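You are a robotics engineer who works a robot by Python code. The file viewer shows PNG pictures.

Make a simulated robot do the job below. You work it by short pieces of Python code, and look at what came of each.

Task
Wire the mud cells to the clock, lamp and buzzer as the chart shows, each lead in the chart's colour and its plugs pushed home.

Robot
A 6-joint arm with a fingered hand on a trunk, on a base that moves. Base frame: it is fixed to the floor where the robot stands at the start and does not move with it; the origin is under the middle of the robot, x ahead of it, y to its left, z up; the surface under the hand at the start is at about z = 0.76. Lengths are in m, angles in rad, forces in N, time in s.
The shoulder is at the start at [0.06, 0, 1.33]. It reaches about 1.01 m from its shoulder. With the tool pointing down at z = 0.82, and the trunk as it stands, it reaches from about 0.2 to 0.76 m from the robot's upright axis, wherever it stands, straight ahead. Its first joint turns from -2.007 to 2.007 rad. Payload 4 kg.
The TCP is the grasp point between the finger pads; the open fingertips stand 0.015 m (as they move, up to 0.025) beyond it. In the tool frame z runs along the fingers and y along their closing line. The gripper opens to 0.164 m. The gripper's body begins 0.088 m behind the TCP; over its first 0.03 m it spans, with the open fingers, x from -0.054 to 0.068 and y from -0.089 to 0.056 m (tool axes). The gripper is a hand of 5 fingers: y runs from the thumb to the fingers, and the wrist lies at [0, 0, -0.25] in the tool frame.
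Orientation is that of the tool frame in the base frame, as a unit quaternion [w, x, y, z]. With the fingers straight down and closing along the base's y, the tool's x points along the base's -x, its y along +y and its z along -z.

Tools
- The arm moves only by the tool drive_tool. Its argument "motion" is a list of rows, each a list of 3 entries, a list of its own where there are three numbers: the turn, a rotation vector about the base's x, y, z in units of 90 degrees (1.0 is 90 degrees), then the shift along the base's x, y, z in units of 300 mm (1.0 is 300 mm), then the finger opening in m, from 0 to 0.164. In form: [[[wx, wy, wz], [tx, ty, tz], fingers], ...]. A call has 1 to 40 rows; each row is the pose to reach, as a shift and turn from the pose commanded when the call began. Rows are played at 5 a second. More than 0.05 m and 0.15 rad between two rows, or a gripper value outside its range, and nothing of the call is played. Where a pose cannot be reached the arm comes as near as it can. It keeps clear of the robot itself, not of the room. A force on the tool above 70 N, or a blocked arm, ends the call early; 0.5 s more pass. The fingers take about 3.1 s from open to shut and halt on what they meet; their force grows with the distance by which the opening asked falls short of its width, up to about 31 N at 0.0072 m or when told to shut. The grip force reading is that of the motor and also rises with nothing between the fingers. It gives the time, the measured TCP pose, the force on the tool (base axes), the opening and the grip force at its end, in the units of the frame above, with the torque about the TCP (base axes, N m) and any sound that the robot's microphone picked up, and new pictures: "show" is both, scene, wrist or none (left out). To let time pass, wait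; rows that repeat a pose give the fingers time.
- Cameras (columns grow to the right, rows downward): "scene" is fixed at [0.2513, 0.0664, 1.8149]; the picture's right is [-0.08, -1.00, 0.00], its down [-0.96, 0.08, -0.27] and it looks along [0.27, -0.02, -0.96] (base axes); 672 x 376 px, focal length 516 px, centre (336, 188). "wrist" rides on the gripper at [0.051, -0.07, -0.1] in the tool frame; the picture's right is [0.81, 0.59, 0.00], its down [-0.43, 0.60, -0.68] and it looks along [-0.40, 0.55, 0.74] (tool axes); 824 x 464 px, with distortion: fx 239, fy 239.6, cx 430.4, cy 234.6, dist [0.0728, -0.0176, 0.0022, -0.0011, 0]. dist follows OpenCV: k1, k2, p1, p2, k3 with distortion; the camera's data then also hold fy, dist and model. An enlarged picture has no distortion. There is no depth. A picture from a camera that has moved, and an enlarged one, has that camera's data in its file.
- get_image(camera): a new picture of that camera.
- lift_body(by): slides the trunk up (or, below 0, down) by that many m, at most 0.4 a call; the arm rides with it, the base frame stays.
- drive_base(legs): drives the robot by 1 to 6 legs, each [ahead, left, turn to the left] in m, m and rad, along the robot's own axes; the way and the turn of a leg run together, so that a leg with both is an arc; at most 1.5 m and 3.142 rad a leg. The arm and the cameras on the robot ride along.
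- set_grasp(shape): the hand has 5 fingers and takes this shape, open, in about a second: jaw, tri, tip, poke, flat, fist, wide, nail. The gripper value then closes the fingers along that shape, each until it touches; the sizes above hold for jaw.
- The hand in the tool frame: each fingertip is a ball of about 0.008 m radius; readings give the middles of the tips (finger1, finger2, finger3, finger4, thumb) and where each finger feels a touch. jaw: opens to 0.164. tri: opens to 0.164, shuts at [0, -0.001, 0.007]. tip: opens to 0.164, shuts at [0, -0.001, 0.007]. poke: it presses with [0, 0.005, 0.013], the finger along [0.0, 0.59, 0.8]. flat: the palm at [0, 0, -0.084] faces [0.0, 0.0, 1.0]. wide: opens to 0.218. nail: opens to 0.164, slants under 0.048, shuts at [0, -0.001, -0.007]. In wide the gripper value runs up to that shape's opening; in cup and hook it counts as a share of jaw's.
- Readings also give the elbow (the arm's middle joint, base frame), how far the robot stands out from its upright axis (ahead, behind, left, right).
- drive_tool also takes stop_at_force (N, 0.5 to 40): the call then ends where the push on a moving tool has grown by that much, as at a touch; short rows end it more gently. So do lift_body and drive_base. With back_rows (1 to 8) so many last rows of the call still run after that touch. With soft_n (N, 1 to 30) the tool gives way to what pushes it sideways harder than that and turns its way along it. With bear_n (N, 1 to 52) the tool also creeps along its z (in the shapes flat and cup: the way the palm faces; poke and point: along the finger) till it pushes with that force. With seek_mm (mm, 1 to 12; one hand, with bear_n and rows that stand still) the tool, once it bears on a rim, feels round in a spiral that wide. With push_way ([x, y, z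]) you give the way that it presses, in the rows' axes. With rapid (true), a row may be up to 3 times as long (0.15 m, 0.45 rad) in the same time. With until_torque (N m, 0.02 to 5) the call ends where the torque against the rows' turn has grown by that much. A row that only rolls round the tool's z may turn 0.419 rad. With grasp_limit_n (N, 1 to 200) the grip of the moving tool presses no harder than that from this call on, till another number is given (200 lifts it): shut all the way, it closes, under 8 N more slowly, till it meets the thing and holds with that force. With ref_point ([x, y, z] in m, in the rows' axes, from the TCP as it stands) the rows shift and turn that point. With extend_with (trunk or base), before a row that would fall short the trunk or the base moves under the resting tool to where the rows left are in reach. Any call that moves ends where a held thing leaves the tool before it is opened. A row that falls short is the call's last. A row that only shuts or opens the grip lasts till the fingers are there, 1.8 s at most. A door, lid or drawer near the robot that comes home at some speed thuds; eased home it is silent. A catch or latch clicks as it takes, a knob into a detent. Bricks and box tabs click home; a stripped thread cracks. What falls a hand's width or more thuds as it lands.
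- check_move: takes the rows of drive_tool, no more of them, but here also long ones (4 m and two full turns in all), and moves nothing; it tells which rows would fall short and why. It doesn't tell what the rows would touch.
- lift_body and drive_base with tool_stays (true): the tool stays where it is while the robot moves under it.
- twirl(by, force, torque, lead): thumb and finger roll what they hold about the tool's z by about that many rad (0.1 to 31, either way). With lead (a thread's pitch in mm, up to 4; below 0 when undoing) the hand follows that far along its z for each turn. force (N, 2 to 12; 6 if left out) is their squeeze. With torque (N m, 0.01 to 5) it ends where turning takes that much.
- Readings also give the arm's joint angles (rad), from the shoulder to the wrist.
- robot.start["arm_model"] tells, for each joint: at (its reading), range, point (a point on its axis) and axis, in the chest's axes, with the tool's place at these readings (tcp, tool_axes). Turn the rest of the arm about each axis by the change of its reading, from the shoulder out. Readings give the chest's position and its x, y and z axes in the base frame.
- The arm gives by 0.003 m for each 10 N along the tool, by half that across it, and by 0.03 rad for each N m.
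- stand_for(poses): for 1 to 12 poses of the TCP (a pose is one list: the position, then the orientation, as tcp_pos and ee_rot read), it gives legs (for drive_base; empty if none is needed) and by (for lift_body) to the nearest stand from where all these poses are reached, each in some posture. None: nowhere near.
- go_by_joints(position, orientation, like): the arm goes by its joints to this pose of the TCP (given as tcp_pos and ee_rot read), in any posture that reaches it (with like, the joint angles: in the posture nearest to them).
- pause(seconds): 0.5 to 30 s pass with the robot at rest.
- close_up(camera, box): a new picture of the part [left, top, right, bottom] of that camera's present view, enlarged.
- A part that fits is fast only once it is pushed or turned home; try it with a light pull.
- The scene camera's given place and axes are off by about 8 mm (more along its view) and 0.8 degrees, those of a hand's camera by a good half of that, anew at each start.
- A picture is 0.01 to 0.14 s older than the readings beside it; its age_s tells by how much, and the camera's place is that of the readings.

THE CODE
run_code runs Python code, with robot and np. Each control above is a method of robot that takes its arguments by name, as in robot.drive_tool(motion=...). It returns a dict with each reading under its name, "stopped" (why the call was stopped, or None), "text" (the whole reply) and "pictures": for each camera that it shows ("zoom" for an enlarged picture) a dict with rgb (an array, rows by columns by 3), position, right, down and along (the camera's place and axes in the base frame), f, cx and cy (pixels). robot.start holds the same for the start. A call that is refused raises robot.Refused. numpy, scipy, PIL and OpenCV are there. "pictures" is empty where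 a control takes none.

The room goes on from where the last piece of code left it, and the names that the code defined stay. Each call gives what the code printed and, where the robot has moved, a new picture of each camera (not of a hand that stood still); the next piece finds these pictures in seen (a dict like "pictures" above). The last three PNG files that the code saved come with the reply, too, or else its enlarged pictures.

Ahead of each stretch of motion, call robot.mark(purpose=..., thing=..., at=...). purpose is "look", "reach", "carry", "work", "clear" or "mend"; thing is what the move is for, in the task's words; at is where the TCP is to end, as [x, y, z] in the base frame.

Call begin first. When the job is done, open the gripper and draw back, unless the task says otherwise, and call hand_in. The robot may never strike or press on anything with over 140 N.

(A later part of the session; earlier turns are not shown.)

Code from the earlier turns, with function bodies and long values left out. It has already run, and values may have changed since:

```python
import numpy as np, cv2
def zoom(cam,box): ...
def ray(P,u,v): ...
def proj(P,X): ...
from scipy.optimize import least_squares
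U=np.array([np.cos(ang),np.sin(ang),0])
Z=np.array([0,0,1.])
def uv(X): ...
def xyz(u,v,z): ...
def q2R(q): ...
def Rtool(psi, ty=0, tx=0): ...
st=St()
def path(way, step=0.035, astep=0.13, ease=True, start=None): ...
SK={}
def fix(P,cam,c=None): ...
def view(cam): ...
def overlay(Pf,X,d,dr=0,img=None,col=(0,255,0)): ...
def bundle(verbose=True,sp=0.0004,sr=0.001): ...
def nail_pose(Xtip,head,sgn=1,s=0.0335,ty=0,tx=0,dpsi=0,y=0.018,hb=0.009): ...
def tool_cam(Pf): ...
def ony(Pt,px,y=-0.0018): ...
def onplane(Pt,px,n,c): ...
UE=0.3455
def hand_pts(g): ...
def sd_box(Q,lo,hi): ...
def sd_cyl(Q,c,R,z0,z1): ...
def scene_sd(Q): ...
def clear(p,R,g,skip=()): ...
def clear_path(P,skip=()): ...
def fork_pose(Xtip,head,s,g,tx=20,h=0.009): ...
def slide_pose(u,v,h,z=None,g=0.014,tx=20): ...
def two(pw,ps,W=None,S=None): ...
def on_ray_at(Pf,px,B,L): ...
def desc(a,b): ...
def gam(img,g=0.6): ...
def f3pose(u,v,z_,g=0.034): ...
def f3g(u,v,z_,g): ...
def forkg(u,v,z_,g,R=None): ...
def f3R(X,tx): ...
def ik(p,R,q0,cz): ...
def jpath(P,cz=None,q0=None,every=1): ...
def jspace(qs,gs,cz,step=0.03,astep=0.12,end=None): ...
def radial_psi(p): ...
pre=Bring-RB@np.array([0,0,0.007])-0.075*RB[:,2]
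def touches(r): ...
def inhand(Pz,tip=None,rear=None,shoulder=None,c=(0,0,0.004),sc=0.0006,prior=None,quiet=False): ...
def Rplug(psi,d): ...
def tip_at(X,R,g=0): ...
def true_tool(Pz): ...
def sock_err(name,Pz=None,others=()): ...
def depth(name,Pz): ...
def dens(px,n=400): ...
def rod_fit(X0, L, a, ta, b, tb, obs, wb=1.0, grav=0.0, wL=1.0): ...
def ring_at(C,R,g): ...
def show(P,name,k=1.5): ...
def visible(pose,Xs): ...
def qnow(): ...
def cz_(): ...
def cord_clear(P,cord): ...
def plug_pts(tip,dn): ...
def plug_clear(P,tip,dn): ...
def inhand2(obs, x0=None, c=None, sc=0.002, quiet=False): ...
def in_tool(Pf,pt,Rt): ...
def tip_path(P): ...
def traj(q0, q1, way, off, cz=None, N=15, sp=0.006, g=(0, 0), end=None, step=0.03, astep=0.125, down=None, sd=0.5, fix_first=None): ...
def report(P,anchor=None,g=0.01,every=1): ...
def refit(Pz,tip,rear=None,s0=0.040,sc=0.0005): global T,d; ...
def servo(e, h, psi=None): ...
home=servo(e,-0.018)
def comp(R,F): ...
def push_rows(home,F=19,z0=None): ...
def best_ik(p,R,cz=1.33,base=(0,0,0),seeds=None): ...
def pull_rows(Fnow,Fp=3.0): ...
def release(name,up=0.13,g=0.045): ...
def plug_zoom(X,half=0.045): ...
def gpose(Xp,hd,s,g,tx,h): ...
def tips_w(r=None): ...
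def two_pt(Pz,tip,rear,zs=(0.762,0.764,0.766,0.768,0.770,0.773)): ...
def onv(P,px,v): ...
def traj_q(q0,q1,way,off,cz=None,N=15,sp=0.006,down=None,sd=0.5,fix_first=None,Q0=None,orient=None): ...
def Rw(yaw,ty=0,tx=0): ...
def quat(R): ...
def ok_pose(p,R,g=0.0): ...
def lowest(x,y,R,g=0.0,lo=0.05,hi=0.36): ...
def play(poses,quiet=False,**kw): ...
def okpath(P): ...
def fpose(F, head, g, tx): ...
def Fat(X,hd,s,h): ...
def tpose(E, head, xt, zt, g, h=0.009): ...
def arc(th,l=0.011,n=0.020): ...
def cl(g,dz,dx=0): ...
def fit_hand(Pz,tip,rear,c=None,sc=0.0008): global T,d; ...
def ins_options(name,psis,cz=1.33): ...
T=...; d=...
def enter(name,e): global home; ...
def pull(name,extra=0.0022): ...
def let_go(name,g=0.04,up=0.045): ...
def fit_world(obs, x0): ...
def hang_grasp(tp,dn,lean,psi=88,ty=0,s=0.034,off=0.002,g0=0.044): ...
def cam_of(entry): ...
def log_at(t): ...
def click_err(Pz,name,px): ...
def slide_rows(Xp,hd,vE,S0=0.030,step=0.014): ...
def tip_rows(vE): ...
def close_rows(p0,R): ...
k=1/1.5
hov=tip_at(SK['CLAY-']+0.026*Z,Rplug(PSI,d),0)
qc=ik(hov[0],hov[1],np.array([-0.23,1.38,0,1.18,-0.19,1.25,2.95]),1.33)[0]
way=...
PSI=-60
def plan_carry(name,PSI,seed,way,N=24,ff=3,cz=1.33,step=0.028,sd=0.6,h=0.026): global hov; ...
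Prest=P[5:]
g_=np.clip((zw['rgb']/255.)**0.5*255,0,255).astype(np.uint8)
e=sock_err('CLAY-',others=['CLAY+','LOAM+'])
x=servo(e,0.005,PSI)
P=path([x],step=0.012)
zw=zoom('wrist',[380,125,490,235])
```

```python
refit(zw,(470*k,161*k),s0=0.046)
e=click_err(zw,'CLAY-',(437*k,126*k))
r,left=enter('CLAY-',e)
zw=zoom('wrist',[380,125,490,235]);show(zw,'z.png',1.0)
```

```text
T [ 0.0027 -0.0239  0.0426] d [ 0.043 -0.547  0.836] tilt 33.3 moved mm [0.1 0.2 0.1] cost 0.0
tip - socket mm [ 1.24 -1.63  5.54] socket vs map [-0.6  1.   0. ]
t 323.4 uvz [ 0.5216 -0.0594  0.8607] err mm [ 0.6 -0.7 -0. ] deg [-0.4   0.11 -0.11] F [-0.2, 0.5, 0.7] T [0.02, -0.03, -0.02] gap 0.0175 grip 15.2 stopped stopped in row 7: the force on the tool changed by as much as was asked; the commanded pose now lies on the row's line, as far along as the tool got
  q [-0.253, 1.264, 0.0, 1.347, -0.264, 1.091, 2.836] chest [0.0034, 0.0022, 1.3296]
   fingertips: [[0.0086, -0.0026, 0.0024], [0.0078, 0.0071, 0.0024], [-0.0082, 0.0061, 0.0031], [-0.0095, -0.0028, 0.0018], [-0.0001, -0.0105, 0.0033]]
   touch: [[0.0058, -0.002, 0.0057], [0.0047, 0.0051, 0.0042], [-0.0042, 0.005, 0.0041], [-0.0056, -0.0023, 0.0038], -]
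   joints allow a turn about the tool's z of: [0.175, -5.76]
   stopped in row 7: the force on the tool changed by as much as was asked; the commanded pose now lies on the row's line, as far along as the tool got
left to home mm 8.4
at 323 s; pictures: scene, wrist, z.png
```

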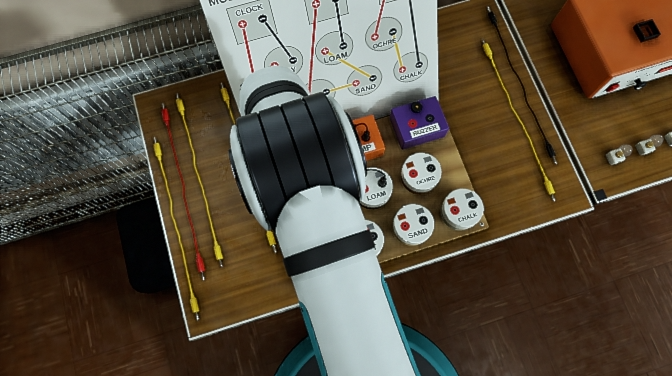

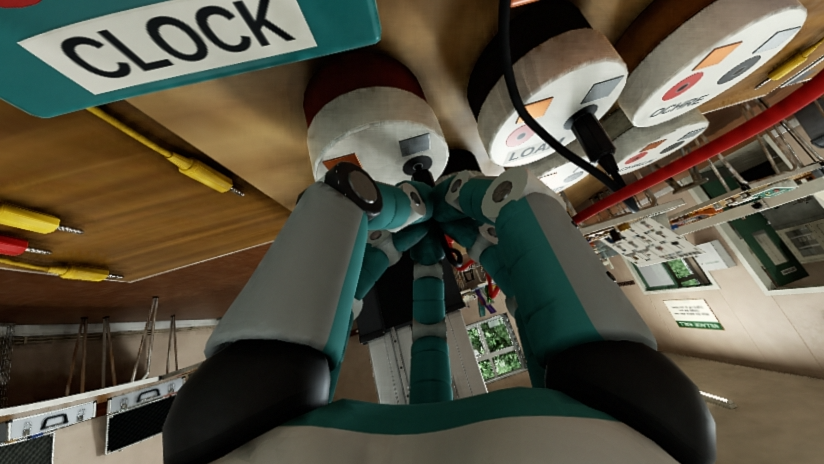

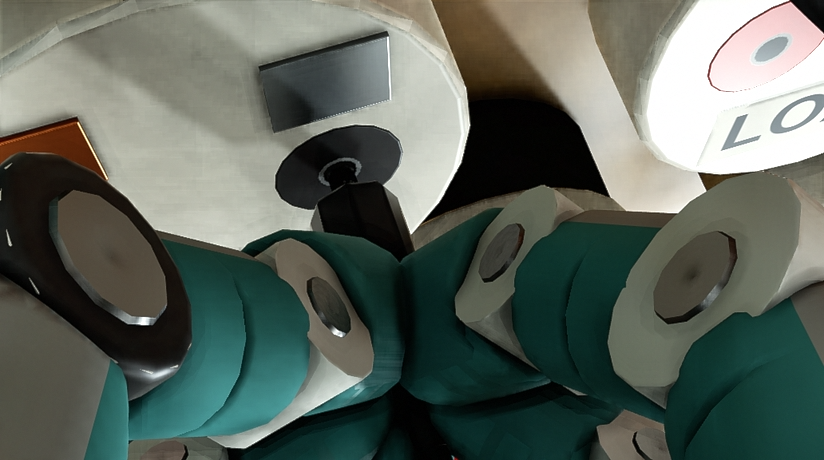

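```python
r=play(push_rows(home,20),stop_at_force=24,grasp_limit_n=22)
print([l for l in r['text'].split('\n') if 'heard' in l]);depth('CLAY-',view('wrist'))
zw=zoom('wrist',[380,125,490,235]);show(zw,'z.png',1.0)
```

```text
t 324.9 uvz [ 0.5217 -0.0586  0.8534] err mm [1.6 1.  6.2] deg [-0.4   0.11 -0.11] F [0.0, 2.2, 20.4] T [-0.02, 0.08, -0.01] gap 0.0163 grip 22.0 stopped None
  q [-0.253, 1.288, 0.0, 1.323, -0.265, 1.094, 2.836] chest [0.0012, 0.0024, 1.33]
   fingertips: [[0.0089, -0.0025, 0.0026], [0.0078, 0.0071, 0.0024], [-0.0082, 0.0061, 0.0031], [-0.0097, -0.0022, 0.0017], [-0.0005, -0.0092, 0.0029]]
   touch: [[0.005, -0.0016, 0.0058], [0.0047, 0.0054, 0.0047], [-0.0046, 0.005, 0.0045], -, -]
   joints allow a turn about the tool's z of: [0.175, -5.76]
   heard: snap
['heard: snap']
tip - socket (model) mm [  1.5   1.3 -17.9]
at 325 s; pictures: scene, wrist, z.png
```

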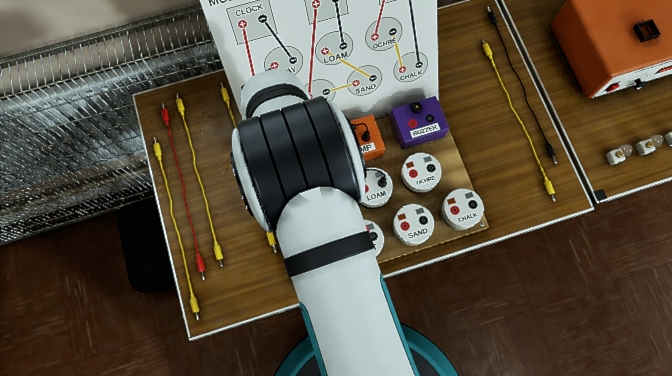

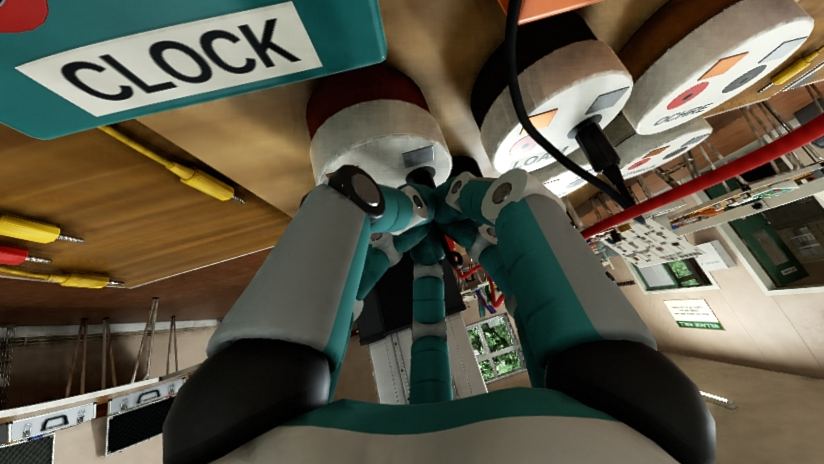

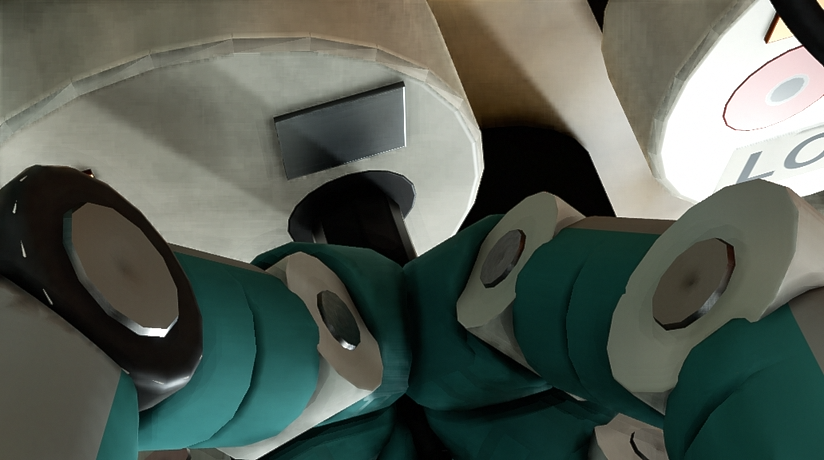

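```python
r=pull('CLAY-',0.0015)
Fz=r['force'][2]
zw=zoom('wrist',[380,125,490,235]);show(zw,'z.png',1.0)
```

```text
t 325.9 uvz [ 0.5226 -0.0578  0.8546] err mm [ 1.   0.6 -0.2] deg [-0.36  0.13  0.04] F [0.4, -0.1, -1.0] T [-0.01, -0.05, -0.01] gap 0.0161 grip 21.6 stopped None
  q [-0.253, 1.279, 0.0, 1.335, -0.265, 1.089, 2.838] chest [0.002, 0.0018, 1.3291]
   fingertips: [[0.0093, -0.0028, 0.0035], [0.0084, 0.0063, 0.0034], [-0.0078, 0.0059, 0.0028], [-0.0097, -0.0022, 0.0017], [-0.0005, -0.0092, 0.0029]]
   touch: [-, [0.0054, 0.0037, 0.0048], [-0.0054, 0.0033, 0.004], -, -]
   joints allow a turn about the tool's z of: [0.175, -5.76]
tip - socket (model) mm [  1.2   1.2 -15.9]
at 326 s; pictures: scene, wrist, z.png
```

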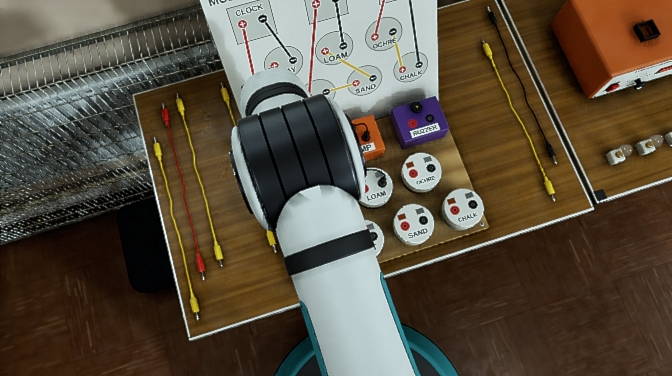

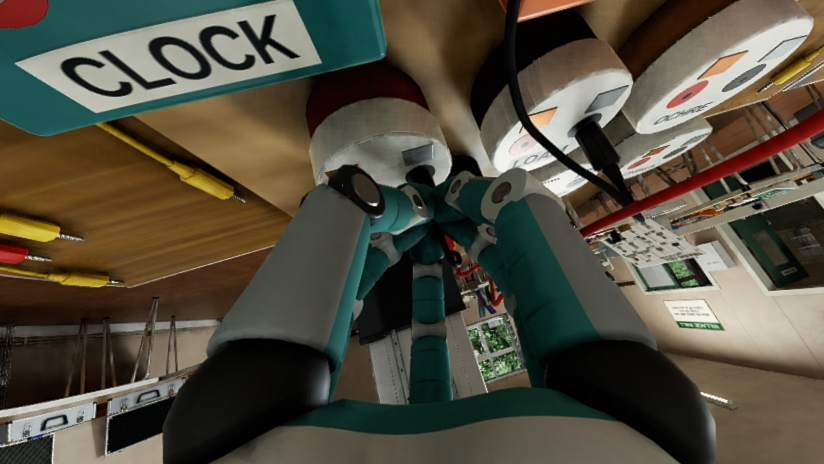

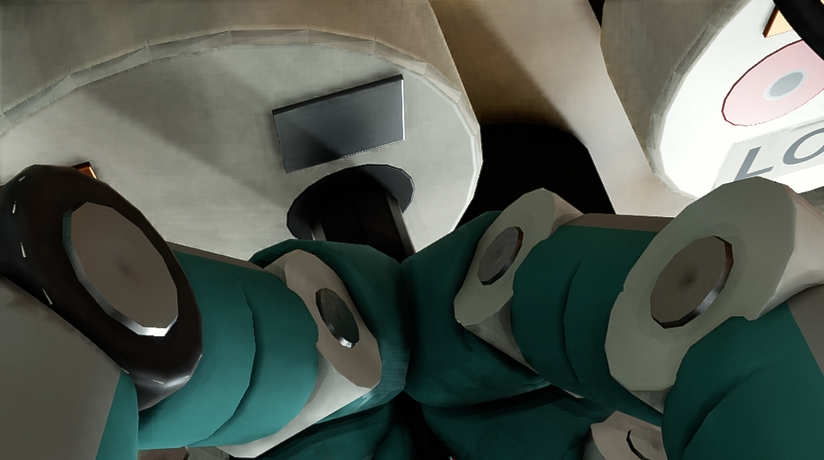

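```python
def plan_pre(name,vpre,zpre,lean,way,seed,psi=88,cz=1.33,upre=0.275,N=20):
    global pre
    L=let_go(name);pre=ring_at(xyz(upre,vpre,zpre),Rtool(psi,0,-lean),0.055)
    q1=ik(pre[0],pre[1],np.array(seed,float),cz)[0];q0=ik(L[-1][0],L[-1][1],qnow(),cz)[0];print('pre q',q1.round(2))
    Q=traj_q(q0,q1,way,np.zeros(3),cz=cz,N=N)
    keep=st.p.copy();st.p=L[-1][0].copy()
    try: P=jspace(Q,np.linspace(0.04,0.055,len(Q)),cz,step=0.04,astep=0.135,end=pre)
    finally: st.p=keep
    return L+P
print(best_ik(*ring_at(xyz(0.275,-0.035,0.72),Rtool(88,0,-38),0.055)[:2]))
P=plan_pre('CLAY-',-0.035,0.72,38,[xyz(0.50,-0.05,0.96),xyz(0.40,-0.035,0.96),xyz(0.30,-0.035,0.89),xyz(0.275,-0.035,0.80)],[-0.3,1.4,0,2.3,0,-1.2,0])
c=clear_path(P[3:]);jpath(P,every=3);print(okpath(P))
```

```text
(np.float64(0.0), np.float64(0.08), [0.03, 1.78, 0.0, 2.21, -0.13, -1.5, -0.16])
pre q [ 0.03  1.78  0.    2.21 -0.13 -1.5  -0.16]
min clearance (0.0217, 'plugCLAY-', 'f5.0', 0) of 25 rows
0 [-0.25  1.29  1.32 -0.26  1.09  2.83] dq 0.01 e 0.0000 margin 0.17 elbow [ 0.41 -0.    1.39] wrist [0.65 0.   1.06]
3 [-0.26  1.17  1.4  -0.25  1.13  2.82] dq 0.06 e 0.0000 margin 0.18 elbow [ 0.4  -0.    1.43] wrist [0.65 0.   1.11]
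6 [-0.25  0.97  1.61 -0.23  1.05  2.48] dq 0.13 e 0.0000 margin 0.36 elbow [ 0.37 -0.01  1.5 ] wrist [0.62 0.   1.17]
9 [-0.25  0.85  1.85 -0.19  0.89  2.09] dq 0.13 e 0.0000 margin 0.53 elbow [ 0.35 -0.01  1.53] wrist [ 0.56 -0.    1.18]
12 [-0.24  0.75  2.1  -0.16  0.7   1.68] dq 0.14 e 0.0000 margin 0.47 elbow [ 0.33 -0.01  1.56] wrist [ 0.48 -0.01  1.19]
15 [-0.2   0.75  2.3  -0.14  0.41  1.25] dq 0.15 e 0.0000 margin 0.27 elbow [ 0.33 -0.02  1.56] wrist [ 0.4  -0.02  1.16]
18 [-0.14  0.87  2.42 -0.16 -0.01  0.85] dq 0.15 e 0.0000 margin 0.14 elbow [ 0.35 -0.04  1.53] wrist [ 0.33 -0.04  1.12]
21 [-0.06  1.14  2.45 -0.12 -0.54  0.42] dq 0.19 e 0.0000 margin 0.12 elbow [ 0.39 -0.07  1.44] wrist [ 0.25 -0.05  1.06]
24 [-0.    1.48  2.37 -0.13 -1.1   0.07] dq 0.18 e 0.0000 margin 0.20 elbow [ 0.4  -0.09  1.32] wrist [ 0.18 -0.04  0.99]
27 [ 0.03  1.78  2.21 -0.13 -1.5  -0.16] dq 0.07 e 0.0000 margin -0.08 elbow [ 0.38 -0.1   1.22] wrist [ 0.12 -0.03  0.92]
max dq 0.19 max e 0.0001 min margin -0.08
would fall short: row 28 (row 28: joint 5 at its end (1 is at the shoulder); short by 0.006 m and 0.07 rad; the last pose is in reach with the trunk moved by 0.1 m; with extend_with the robot looks for a place from which the rows are in reach)
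False
at 326 s; pictures: scene, wrist
```

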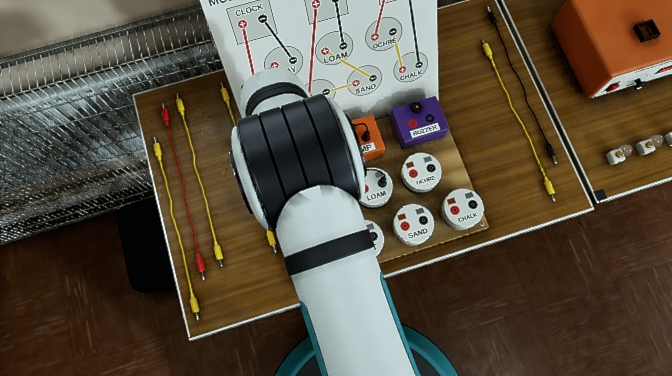

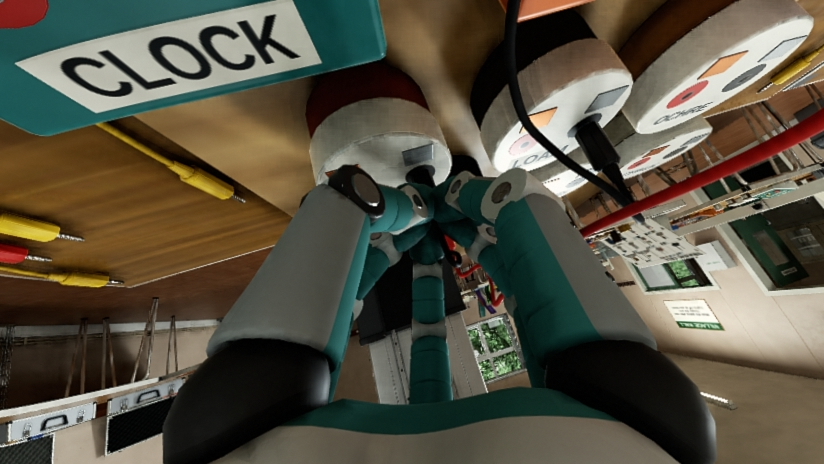

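```python
for u_,z_,ln in [(0.29,0.705,33),(0.29,0.705,30),(0.30,0.70,34),(0.33,0.685,42),(0.33,0.685,38),(0.33,0.685,34)]:
    x=ring_at(xyz(u_,-0.035,z_),Rtool(88,0,-ln),0.05);print(u_,z_,ln,best_ik(x[0],x[1],seeds=[[0,1.7,0,2.2,0,-1.3,0]]),clear(*x))
for i,l in enumerate(st.log[54:62]):
    R_=q2R(l['ee_rot']);x=uv(R_[:,0]);print(i,uv(np.array(l['tcp_pos'])).round(3),'psi %.0f'%np.degrees(np.arctan2(x[1],x[0])),'tilt %.1f'%np.degrees(np.arccos(-R_[2,2])),l['joint angles'],l['chest position'])
```

```text
0.29 0.705 33 (np.float64(0.0), np.float64(-0.08), [-0.06, 1.72, 0.0, 2.18, -0.08, -1.33, -0.1]) (0.0233, 'table', 'f2.0')
0.29 0.705 30 (np.float64(0.0), np.float64(-0.16), [-0.07, 1.68, 0.0, 2.19, -0.06, -1.25, -0.08]) (0.0226, 'table', 'f2.0')
0.3 0.7 34 (np.float64(0.0), np.float64(-0.09), [-0.07, 1.73, 0.0, 2.15, -0.07, -1.33, -0.09]) (0.0143, 'table', 'f2.0')
0.33 0.685 42 (np.float64(0.0), np.float64(0.02), [-0.08, 1.81, 0.0, 2.03, -0.07, -1.43, -0.07]) (-0.0079, 'table', 'f2.1')
0.33 0.685 38 (np.float64(0.0), np.float64(-0.07), [-0.09, 1.76, 0.0, 2.06, -0.06, -1.34, -0.06]) (-0.0101, 'table', 'f2.1')
0.33 0.685 34 (np.float64(0.0), np.float64(-0.17), [-0.1, 1.71, 0.0, 2.08, -0.05, -1.24, -0.06]) (-0.0122, 'table', 'f2.1')
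0 [ 0.518 -0.166  0.841] psi -75 tilt 11.1 [0.061, 1.131, 0.0, 1.611, -0.12, 0.583, 2.704] [0.001, 0.0009, 1.3298]
1 [ 0.518 -0.166  0.842] psi -75 tilt 11.0 [0.063, 1.122, 0.0, 1.625, -0.12, 0.576, 2.704] [0.003, 0.0011, 1.3291]
2 [ 0.359 -0.3    1.021] psi 40 tilt 0.3 [0.532, 0.508, 0.0, 2.187, -0.016, 0.447, 0.134] [0.0015, -0.0004, 1.3294]
3 [ 0.399 -0.226  0.976] psi 88 tilt 22.2 [0.232, 0.77, 0.0, 1.927, -0.222, 0.808, -0.239] [0.0021, 0.0004, 1.33]
4 [ 0.391 -0.195  0.885] psi 76 tilt 18.2 [0.225, 0.949, 0.0, 1.929, -0.131, 0.576, -0.08] [0.0021, 0.0005, 1.33]
5 [ 0.261 -0.175  0.899] psi 88 tilt 50.3 [0.176, 1.1, 0.0, 1.901, -0.339, 1.007, -0.059] [0.002, 0.0006, 1.33]
6 [ 0.275 -0.202  0.847] psi 52 tilt 8.2 [0.48, 0.956, 0.0, 2.255, -0.185, 0.072, 0.147] [0.0005, -0.0002, 1.3303]
7 [ 0.286 -0.18   0.709] psi 90 tilt 39.9 [0.958, 1.632, 0.0, 2.042, -0.775, -1.009, -0.595] [0.0001, 0.0003, 1.3304]
at 326 s; pictures: none, as the robot has not moved
```

```python
P=plan_pre('CLAY-',-0.035,0.705,32,[xyz(0.50,-0.05,0.96),xyz(0.40,-0.035,0.96),xyz(0.29,-0.035,0.89),xyz(0.272,-0.035,0.79)],[-0.1,1.7,0,2.2,0,-1.3,0],upre=0.282)
c=clear_path(P[3:]);jpath(P,every=0);assert okpath(P)
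robot.mark(purpose='clear',thing='plug in CLAY-',at=[float(a) for a in P[3][0]])
r=play(P[:8],stop_at_force=None) if False else play(P[:8])
zw=view('wrist')
```

```text
pre q [-0.05  1.72  0.    2.19 -0.08 -1.32 -0.1 ]
min clearance (0.0217, 'plugCLAY-', 'f5.0', 0) of 24 rows
max dq 0.16 max e 0.0001 min margin 0.09
t 328.6 uvz [ 0.4853 -0.0459  0.9617] err mm [-1.1  1.1  0.6] deg [-0.29  0.27  0.2 ] F [-0.4, 0.4, -0.3] T [-0.04, -0.05, -0.01] gap 0.0419 grip 0.1 stopped None
  q [-0.241, 0.894, 0.0, 1.74, -0.199, 0.956, 2.339] chest [0.0021, 0.0014, 1.3289]
   fingertips: [[0.0279, -0.0091, 0.0057], [0.0173, 0.0242, 0.0065], [-0.017, 0.023, 0.0062], [-0.0269, -0.0092, 0.0061], [-0.0002, -0.0287, 0.0064]]
   joints allow a turn about the tool's z of: [0.524, -5.236]
at 329 s; pictures: scene, wrist
```

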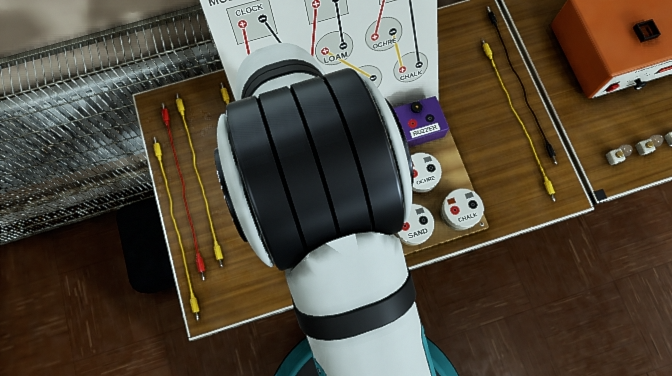

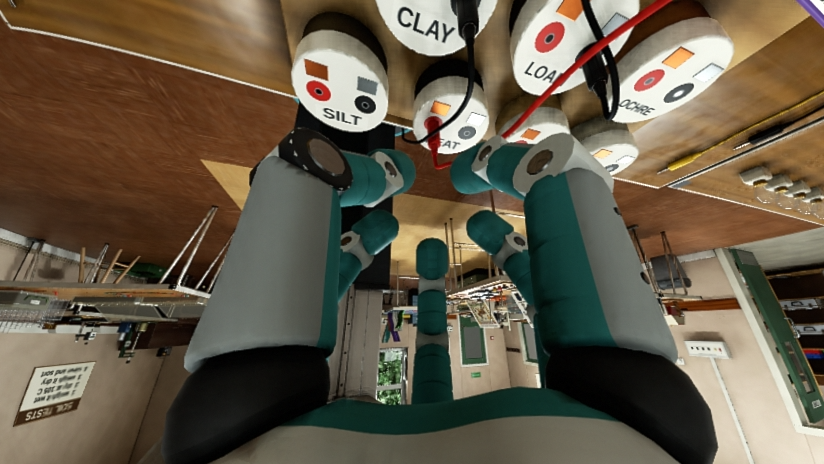

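```python
robot.mark(purpose='reach',thing='black lead, hanging second plug',at=[float(a) for a in pre[0]])
assert okpath(P[8:]);r=play(P[8:])
zw=zoom('wrist',[330,90,530,290]);show(zw,'z.png',1.3)
zs=plug_zoom(xyz(0.335,-0.04,0.68),0.06);show(zs,'zs.png',1.3)
```

```text
t 333.1 uvz [ 0.2792 -0.0341  0.7106] err mm [0.2 0.8 0.5] deg [ 0.18 -0.22 -0.02] F [-0.5, 0.6, 0.2] T [0.02, -0.06, -0.05] gap 0.0543 grip 0.0 stopped None
  q [-0.021, 1.723, 0.0, 2.196, -0.096, -1.335, -0.119] chest [0.0016, 0.0014, 1.3297]
   fingertips: [[0.0332, -0.011, 0.0063], [0.0199, 0.0279, 0.0068], [-0.0205, 0.0288, 0.0064], [-0.0331, -0.0108, 0.0072], [-0.0003, -0.0348, 0.0065]]
   joints allow a turn about the tool's z of: [3.142, -2.793]
at 333 s; pictures: scene, wrist, z.png, zs.png
```

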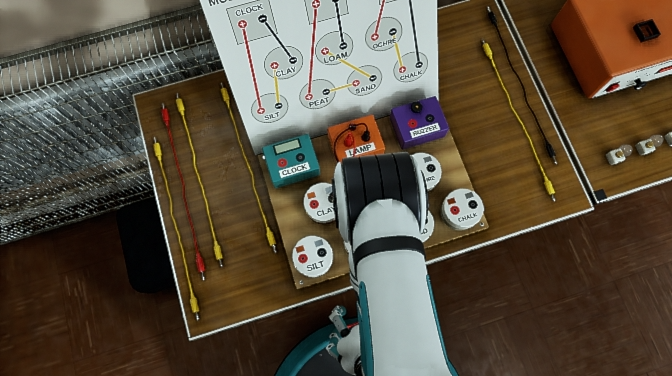

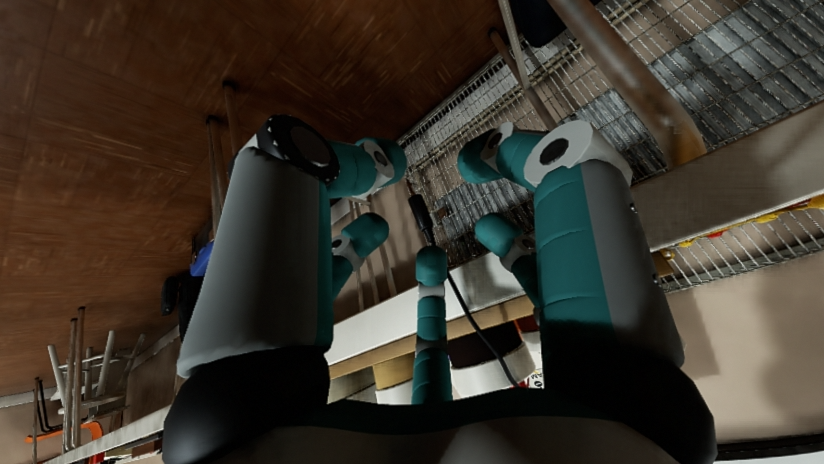

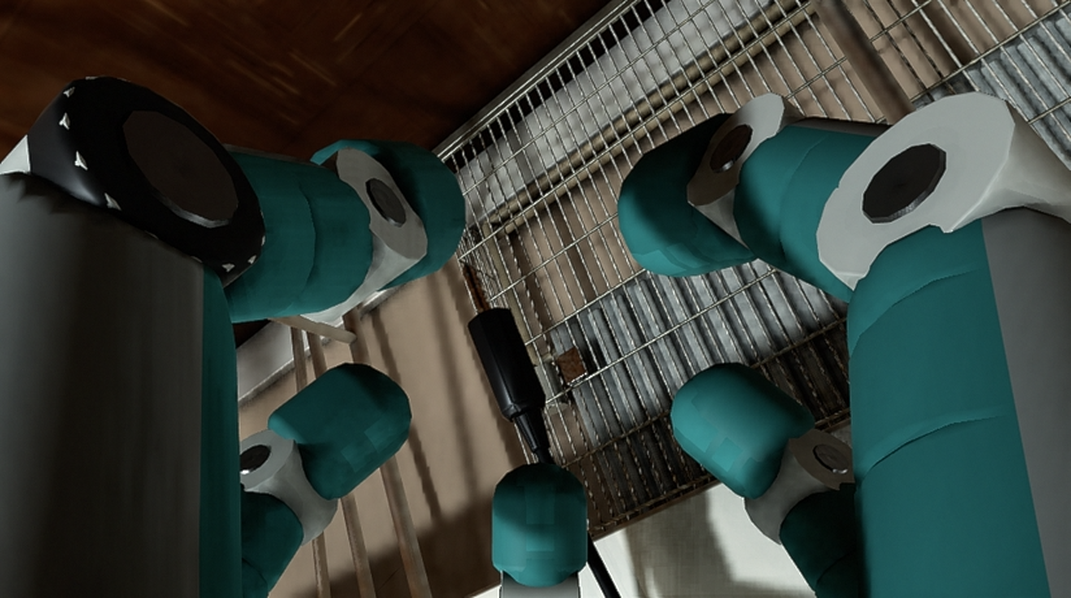

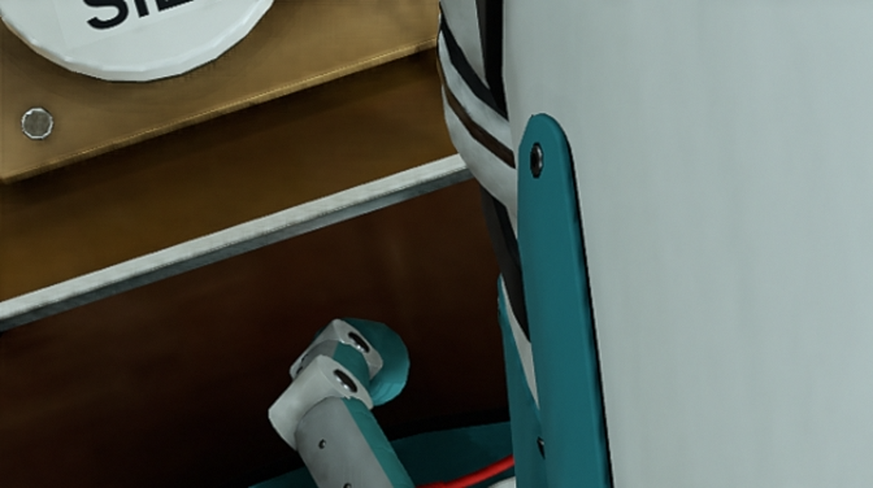

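```python
zw=zoom('wrist',[380,165,470,275]);g_=np.clip((zw['rgb']/255.)**0.6*255,0,255).astype(np.uint8);show(g_,'z.png',1.5)
zw2=zoom('wrist',[400,240,560,400]);show(zw2,'z2.png',1.0)
```

```text
at 333 s; pictures: z.png, z2.png
```

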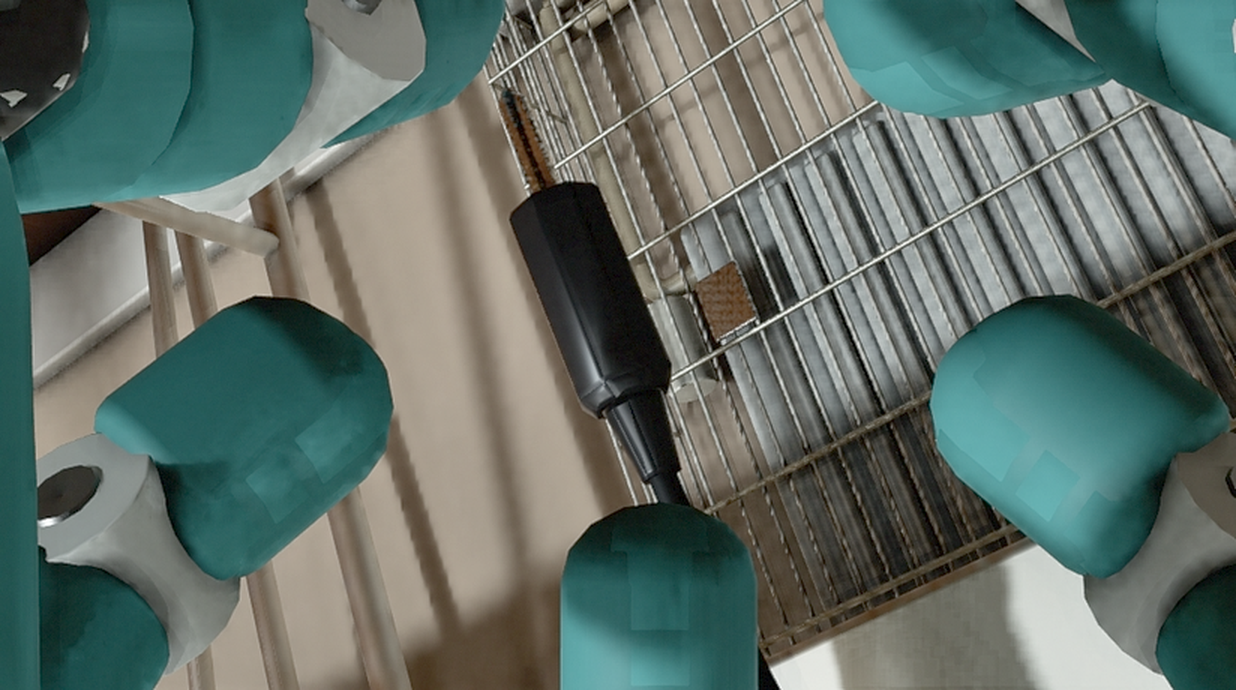

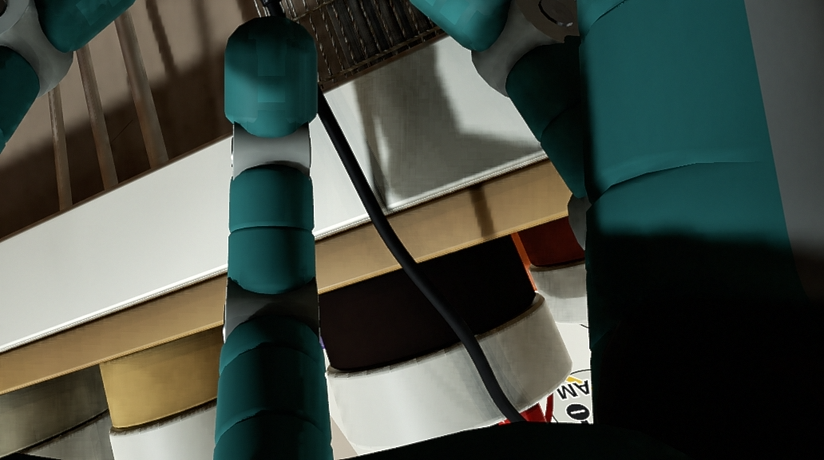

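```python
def onu(P,px,u):
    d_=ray(P,*px);return P['position']+d_*(u-P['position']@U)/(d_@U)
Wf=fix(zw,'wrist');Eg=onu(fix(zw2,'wrist'),(379,219),UE-0.0018);print('edge point',uv(Eg))
def fit_hang(Wf,tip,rear,Eg,x0,se=0.004,extra=()):
    def mod(x): dd=np.array([x[3],x[4],-1.]);return x[:3],dd/np.linalg.norm(dd)
    def res(x):
        X0,dd=mod(x);o=[x[3]/0.4,x[4]/0.4]
        for P_,s,px,sg in [(Wf,0,tip,0.3),(Wf,0.055,rear,0.3)]+list(extra):
            X=X0-s*dd;o+=list((proj(P_,X)-px)/P_['f']*np.linalg.norm(X-P_['position'])/(sg*1e-3))
        if Eg is not None: o+=list(np.cross(Eg-X0,dd)/se)
        return o
    s=least_squares(res,np.r_[x0,0,0],x_scale=[.001]*3+[.03]*2);X,dd=mod(s.x);C=np.linalg.inv(s.jac.T@s.jac)
    print('tip',uv(X).round(4),'dir',uv(dd).round(3),'ring',uv(X-0.035*dd).round(4),'sd',np.sqrt(np.diag(C)).round(4),'cost %.1f'%s.cost);return X,dd
tp,dn=fit_hang(Wf,(508*k,92*k),(660*k,478*k),Eg,xyz(0.335,-0.04,0.65))
fit_hang(Wf,(508*k,92*k),(660*k,478*k),None,xyz(0.335,-0.04,0.65))
show(overlay(Wf,tp,dn,img=g_.copy()),'o.png',1.5)
```

```text
edge point [ 0.3437 -0.0635  0.7599]
tip [ 0.3209 -0.0624  0.6462] dir [-0.176  0.05  -0.983] ring [ 0.327  -0.0641  0.6806] sd [0.0013 0.0004 0.0007 0.0303 0.0103] cost 1.0
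tip [ 0.3147 -0.0592  0.6508] dir [-0.014 -0.029 -0.999] ring [ 0.3152 -0.0581  0.6857] sd [0.0207 0.0054 0.0142 0.3891 0.0931] cost 0.0
at 333 s; pictures: o.png
```

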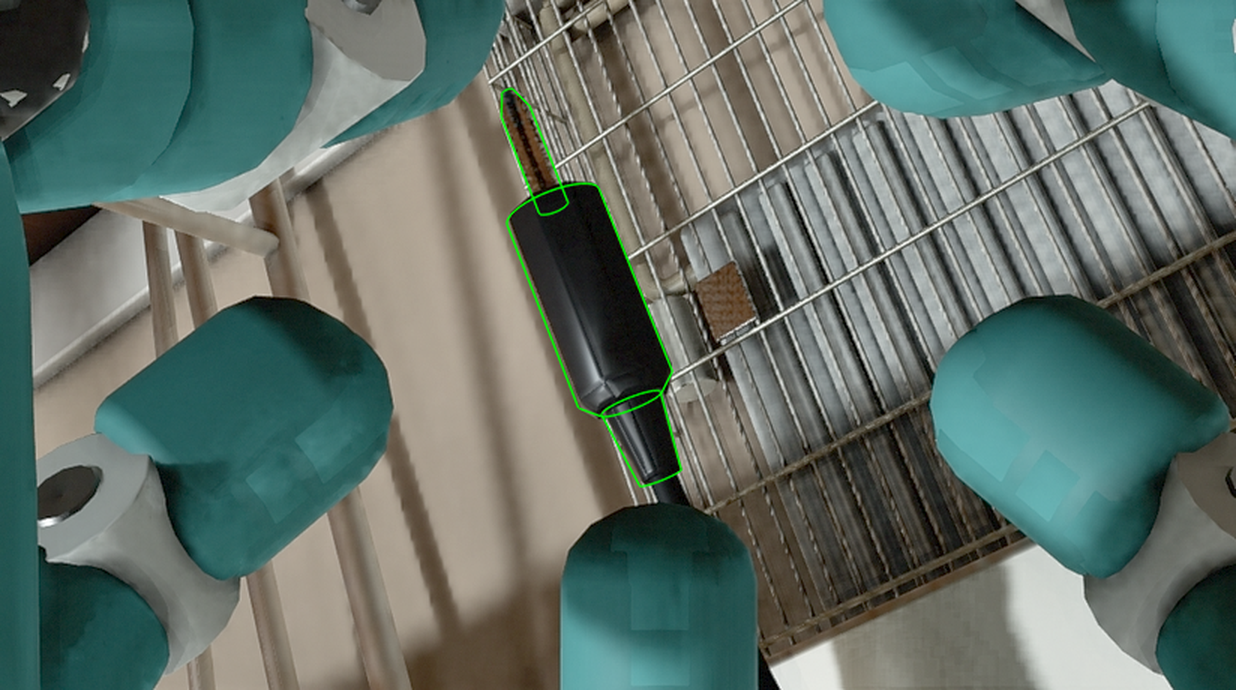

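```python
for ln in (30,34,38,42):
  for off,g0 in ((0.002,0.044),(0.005,0.040),(0.006,0.036)):
    P=hang_grasp(tp,dn,ln,psi=90,s=0.035,off=off,g0=g0)
    q=qnow()
    for x in P: q=ik(x[0],x[1],q,1.33)[0]
    print(ln,off,g0,min(clear(*x) for x in P[:-1]),q.round(2),'plug',min(plug_clear(P[:-1],tp,dn)))
```

```text
30 0.002 0.044 (-0.0079, 'table', 'f2.1') [ 0.12  1.67  0.    2.08 -0.19 -1.11 -0.22] plug 0.0076
30 0.005 0.04 (-0.0039, 'table', 'f3.1') [ 0.13  1.68  0.    2.08 -0.19 -1.12 -0.22] plug 0.0055
30 0.006 0.036 (-0.0019, 'table', 'f2.1') [ 0.13  1.68  0.    2.08 -0.19 -1.12 -0.22] plug 0.0033
34 0.002 0.044 (-0.0049, 'table', 'f3.1') [ 0.16  1.72  0.    2.06 -0.23 -1.21 -0.24] plug 0.0077
34 0.005 0.04 (-0.0009, 'table', 'f3.1') [ 0.17  1.72  0.    2.07 -0.23 -1.21 -0.25] plug 0.0056
34 0.006 0.036 (0.001, 'table', 'f2.1') [ 0.17  1.72  0.    2.07 -0.23 -1.21 -0.25] plug 0.0035
38 0.002 0.044 (-0.0022, 'table', 'f2.1') [ 0.2   1.76  0.    2.04 -0.27 -1.29 -0.27] plug 0.0079
38 0.005 0.04 (0.0018, 'table', 'f2.1') [ 0.21  1.77  0.    2.05 -0.28 -1.3  -0.28] plug 0.0057
38 0.006 0.036 (0.0039, 'table', 'f2.1') [ 0.22  1.77  0.    2.05 -0.28 -1.3  -0.28] plug 0.0037
42 0.002 0.044 (0.0003, 'table', 'f2.1') [ 0.26  1.81  0.    2.02 -0.32 -1.37 -0.3 ] plug 0.0072
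42 0.005 0.04 (0.0043, 'table', 'f2.1') [ 0.27  1.82  0.    2.02 -0.33 -1.37 -0.31] plug 0.0055
42 0.006 0.036 (0.0063, 'table', 'f3.1') [ 0.27  1.82  0.    2.02 -0.33 -1.37 -0.32] plug 0.0038
at 333 s; pictures: none, as the robot has not moved
```

```python
P=hang_grasp(tp,dn,41,psi=90,s=0.034,off=0.006,g0=0.038);print(min(clear(*x) for x in P[:-1]),plug_clear(P[:-1],tp,dn));assert okpath(P)
robot.mark(purpose='reach',thing='black lead, hanging second plug',at=[float(a) for a in P[-1][0]])
r=play(P[:-1],stop_at_force=8) if False else play(P[:-1])
zw=zoom('wrist',[380,145,490,255]);g_=np.clip((zw['rgb']/255.)**0.6*255,0,255).astype(np.uint8);show(overlay(fix(zw,'wrist'),tp,dn,img=g_.copy()),'z.png',1.5)
```

```text
(0.0056, 'table', 'f2.1') [0.0167, 0.0141, 0.0122, 0.0075, 0.0043, 0.005]
t 334.9 uvz [ 0.3167 -0.0644  0.6844] err mm [-0.1 -0.4  0.3] deg [ 0.01 -0.15  0.05] F [-0.6, 0.4, -0.1] T [0.0, -0.01, -0.02] gap 0.0365 grip 0.0 stopped None
  q [0.284, 1.81, 0.0, 2.025, -0.339, -1.358, -0.325] chest [0.0024, 0.0019, 1.3291]
   fingertips: [[0.0218, -0.0069, 0.0055], [0.0141, 0.0187, 0.0052], [-0.0134, 0.0182, 0.005], [-0.0218, -0.0066, 0.005], [0.0004, -0.0251, 0.0061]]
   joints allow a turn about the tool's z of: [3.316, -2.618]
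at 335 s; pictures: scene, wrist, z.png
```

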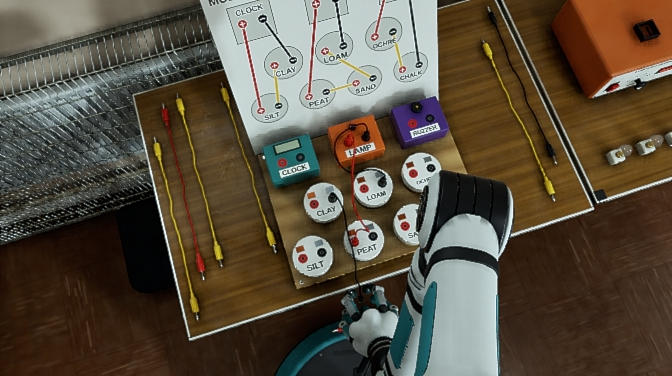

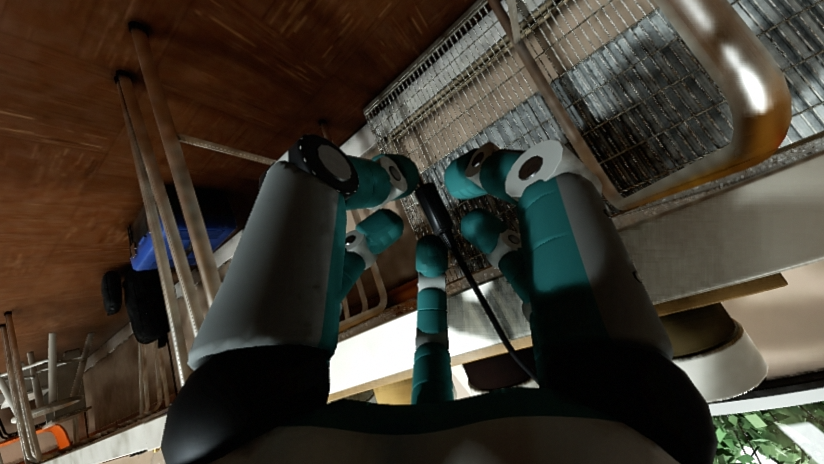

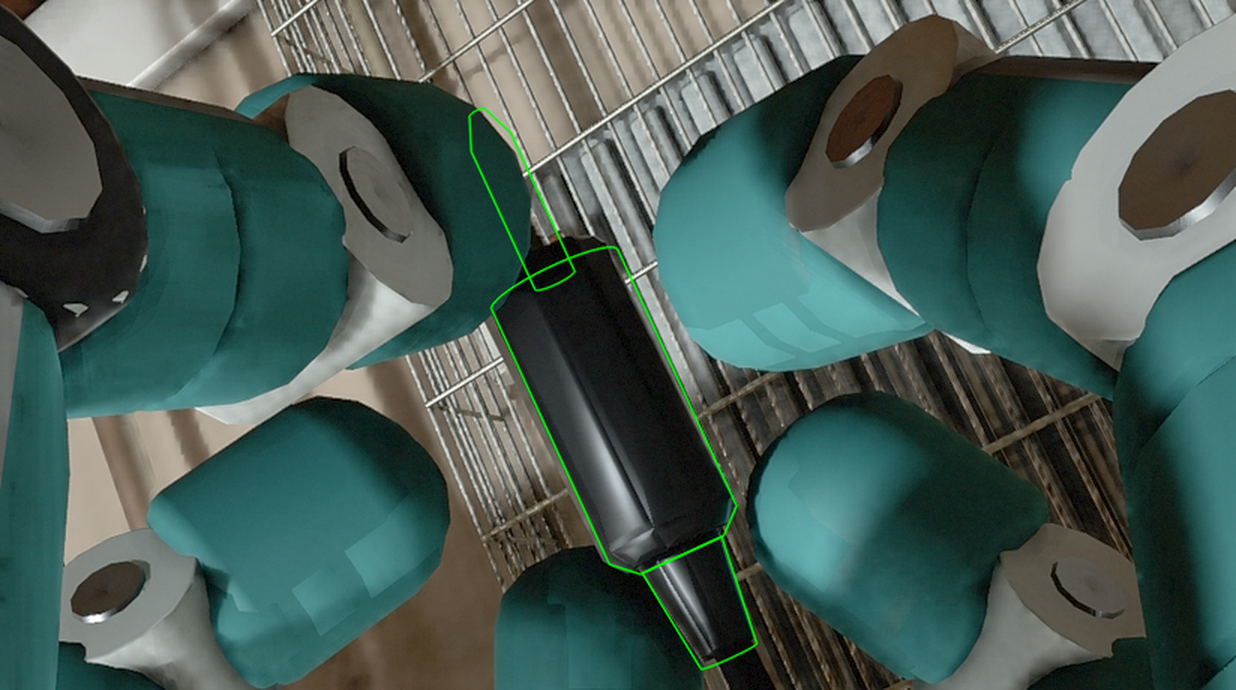

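```python
p0,R0=st.p.copy(),st.R.copy()
P=[(p0+0.0015*U,R0,0.030),(p0+0.003*U,R0,0.0)];print([clear(p,R,max(g,0.022)) for p,R,g in P])
r=play(P,grasp_limit_n=15)
zw=zoom('wrist',[380,145,490,255]);g_=np.clip((zw['rgb']/255.)**0.6*255,0,255).astype(np.uint8);show(g_,'z.png',1.5)
```

```text
[(0.0064, 'table', 'f2.1'), (0.0069, 'table', 'f2.1')]
t 335.9 uvz [ 0.3196 -0.0639  0.6844] err mm [-0.3  0.1  0.3] deg [ 0.01 -0.15  0.05] F [-0.1, 0.8, -0.1] T [0.02, 0.02, -0.02] gap 0.0235 grip 0.2 stopped None
  q [0.271, 1.805, 0.0, 2.023, -0.33, -1.354, -0.314] chest [0.0024, 0.0018, 1.3291]
   fingertips: [[0.0201, -0.0067, 0.0065], [0.0123, 0.017, 0.007], [-0.0114, 0.0155, 0.0074], [-0.0197, -0.0069, 0.0062], [-0.0004, -0.0183, 0.0073]]
   joints allow a turn about the tool's z of: [3.316, -2.618]
at 336 s; pictures: scene, wrist, z.png
```

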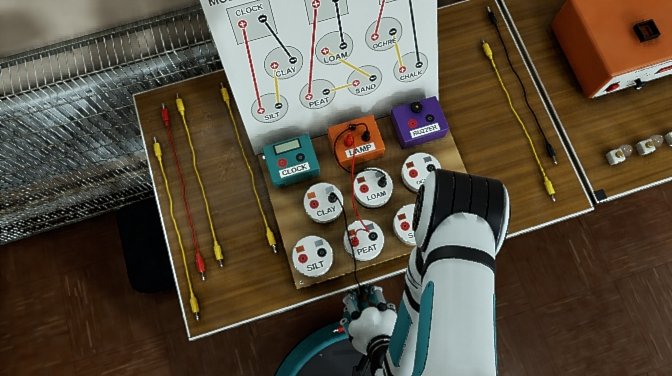

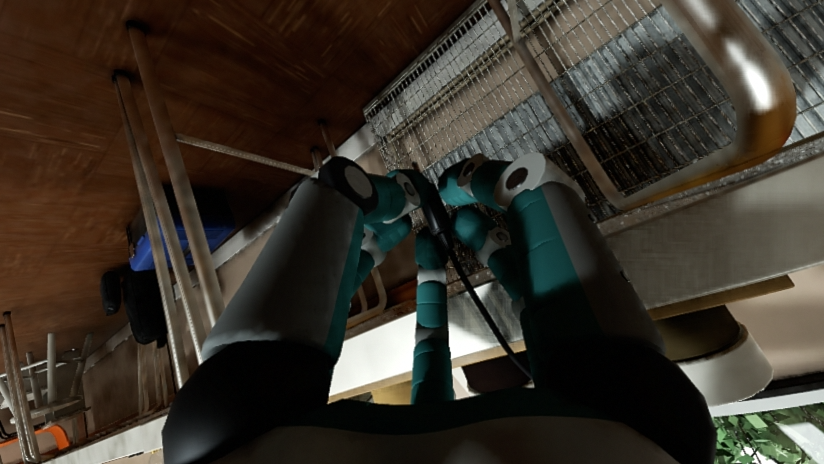

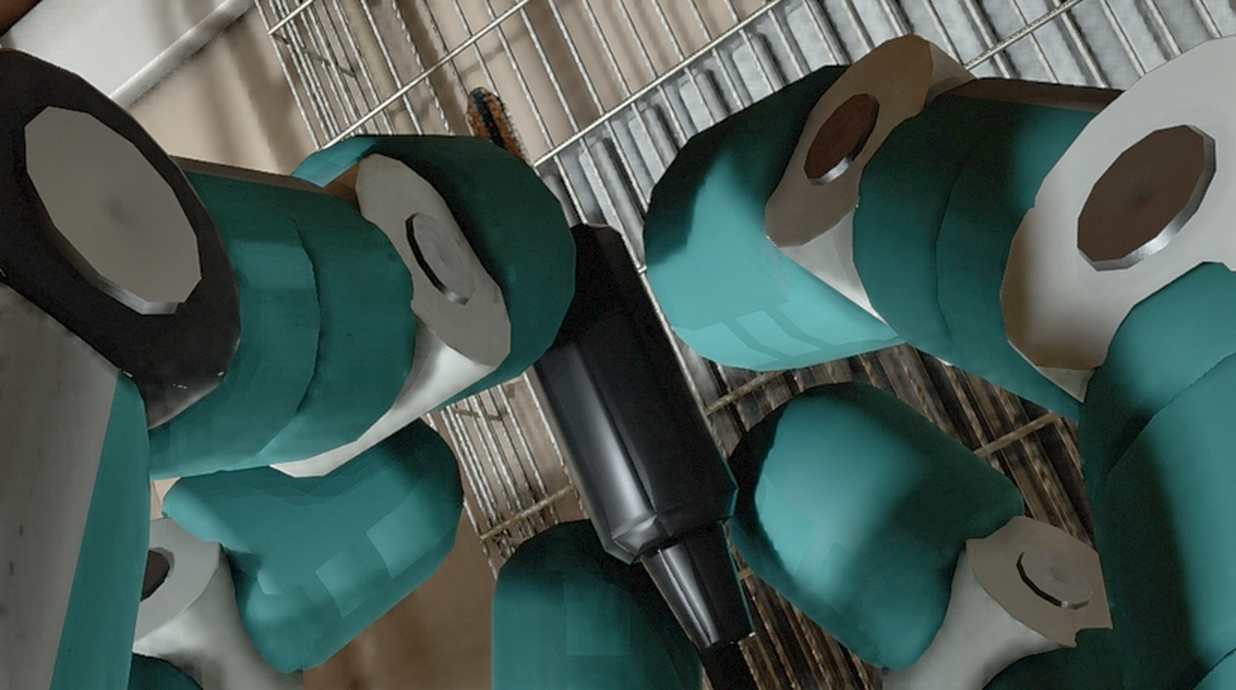

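```python
r=robot.get_image(camera='wrist');print(r['text'][:900])
zw=zoom('wrist',[380,145,490,255]);g_=np.clip((zw['rgb']/255.)**0.6*255,0,255).astype(np.uint8);show(g_,'z.png',1.5)
```

```text
taken
at 337 s; pictures: z.png
```

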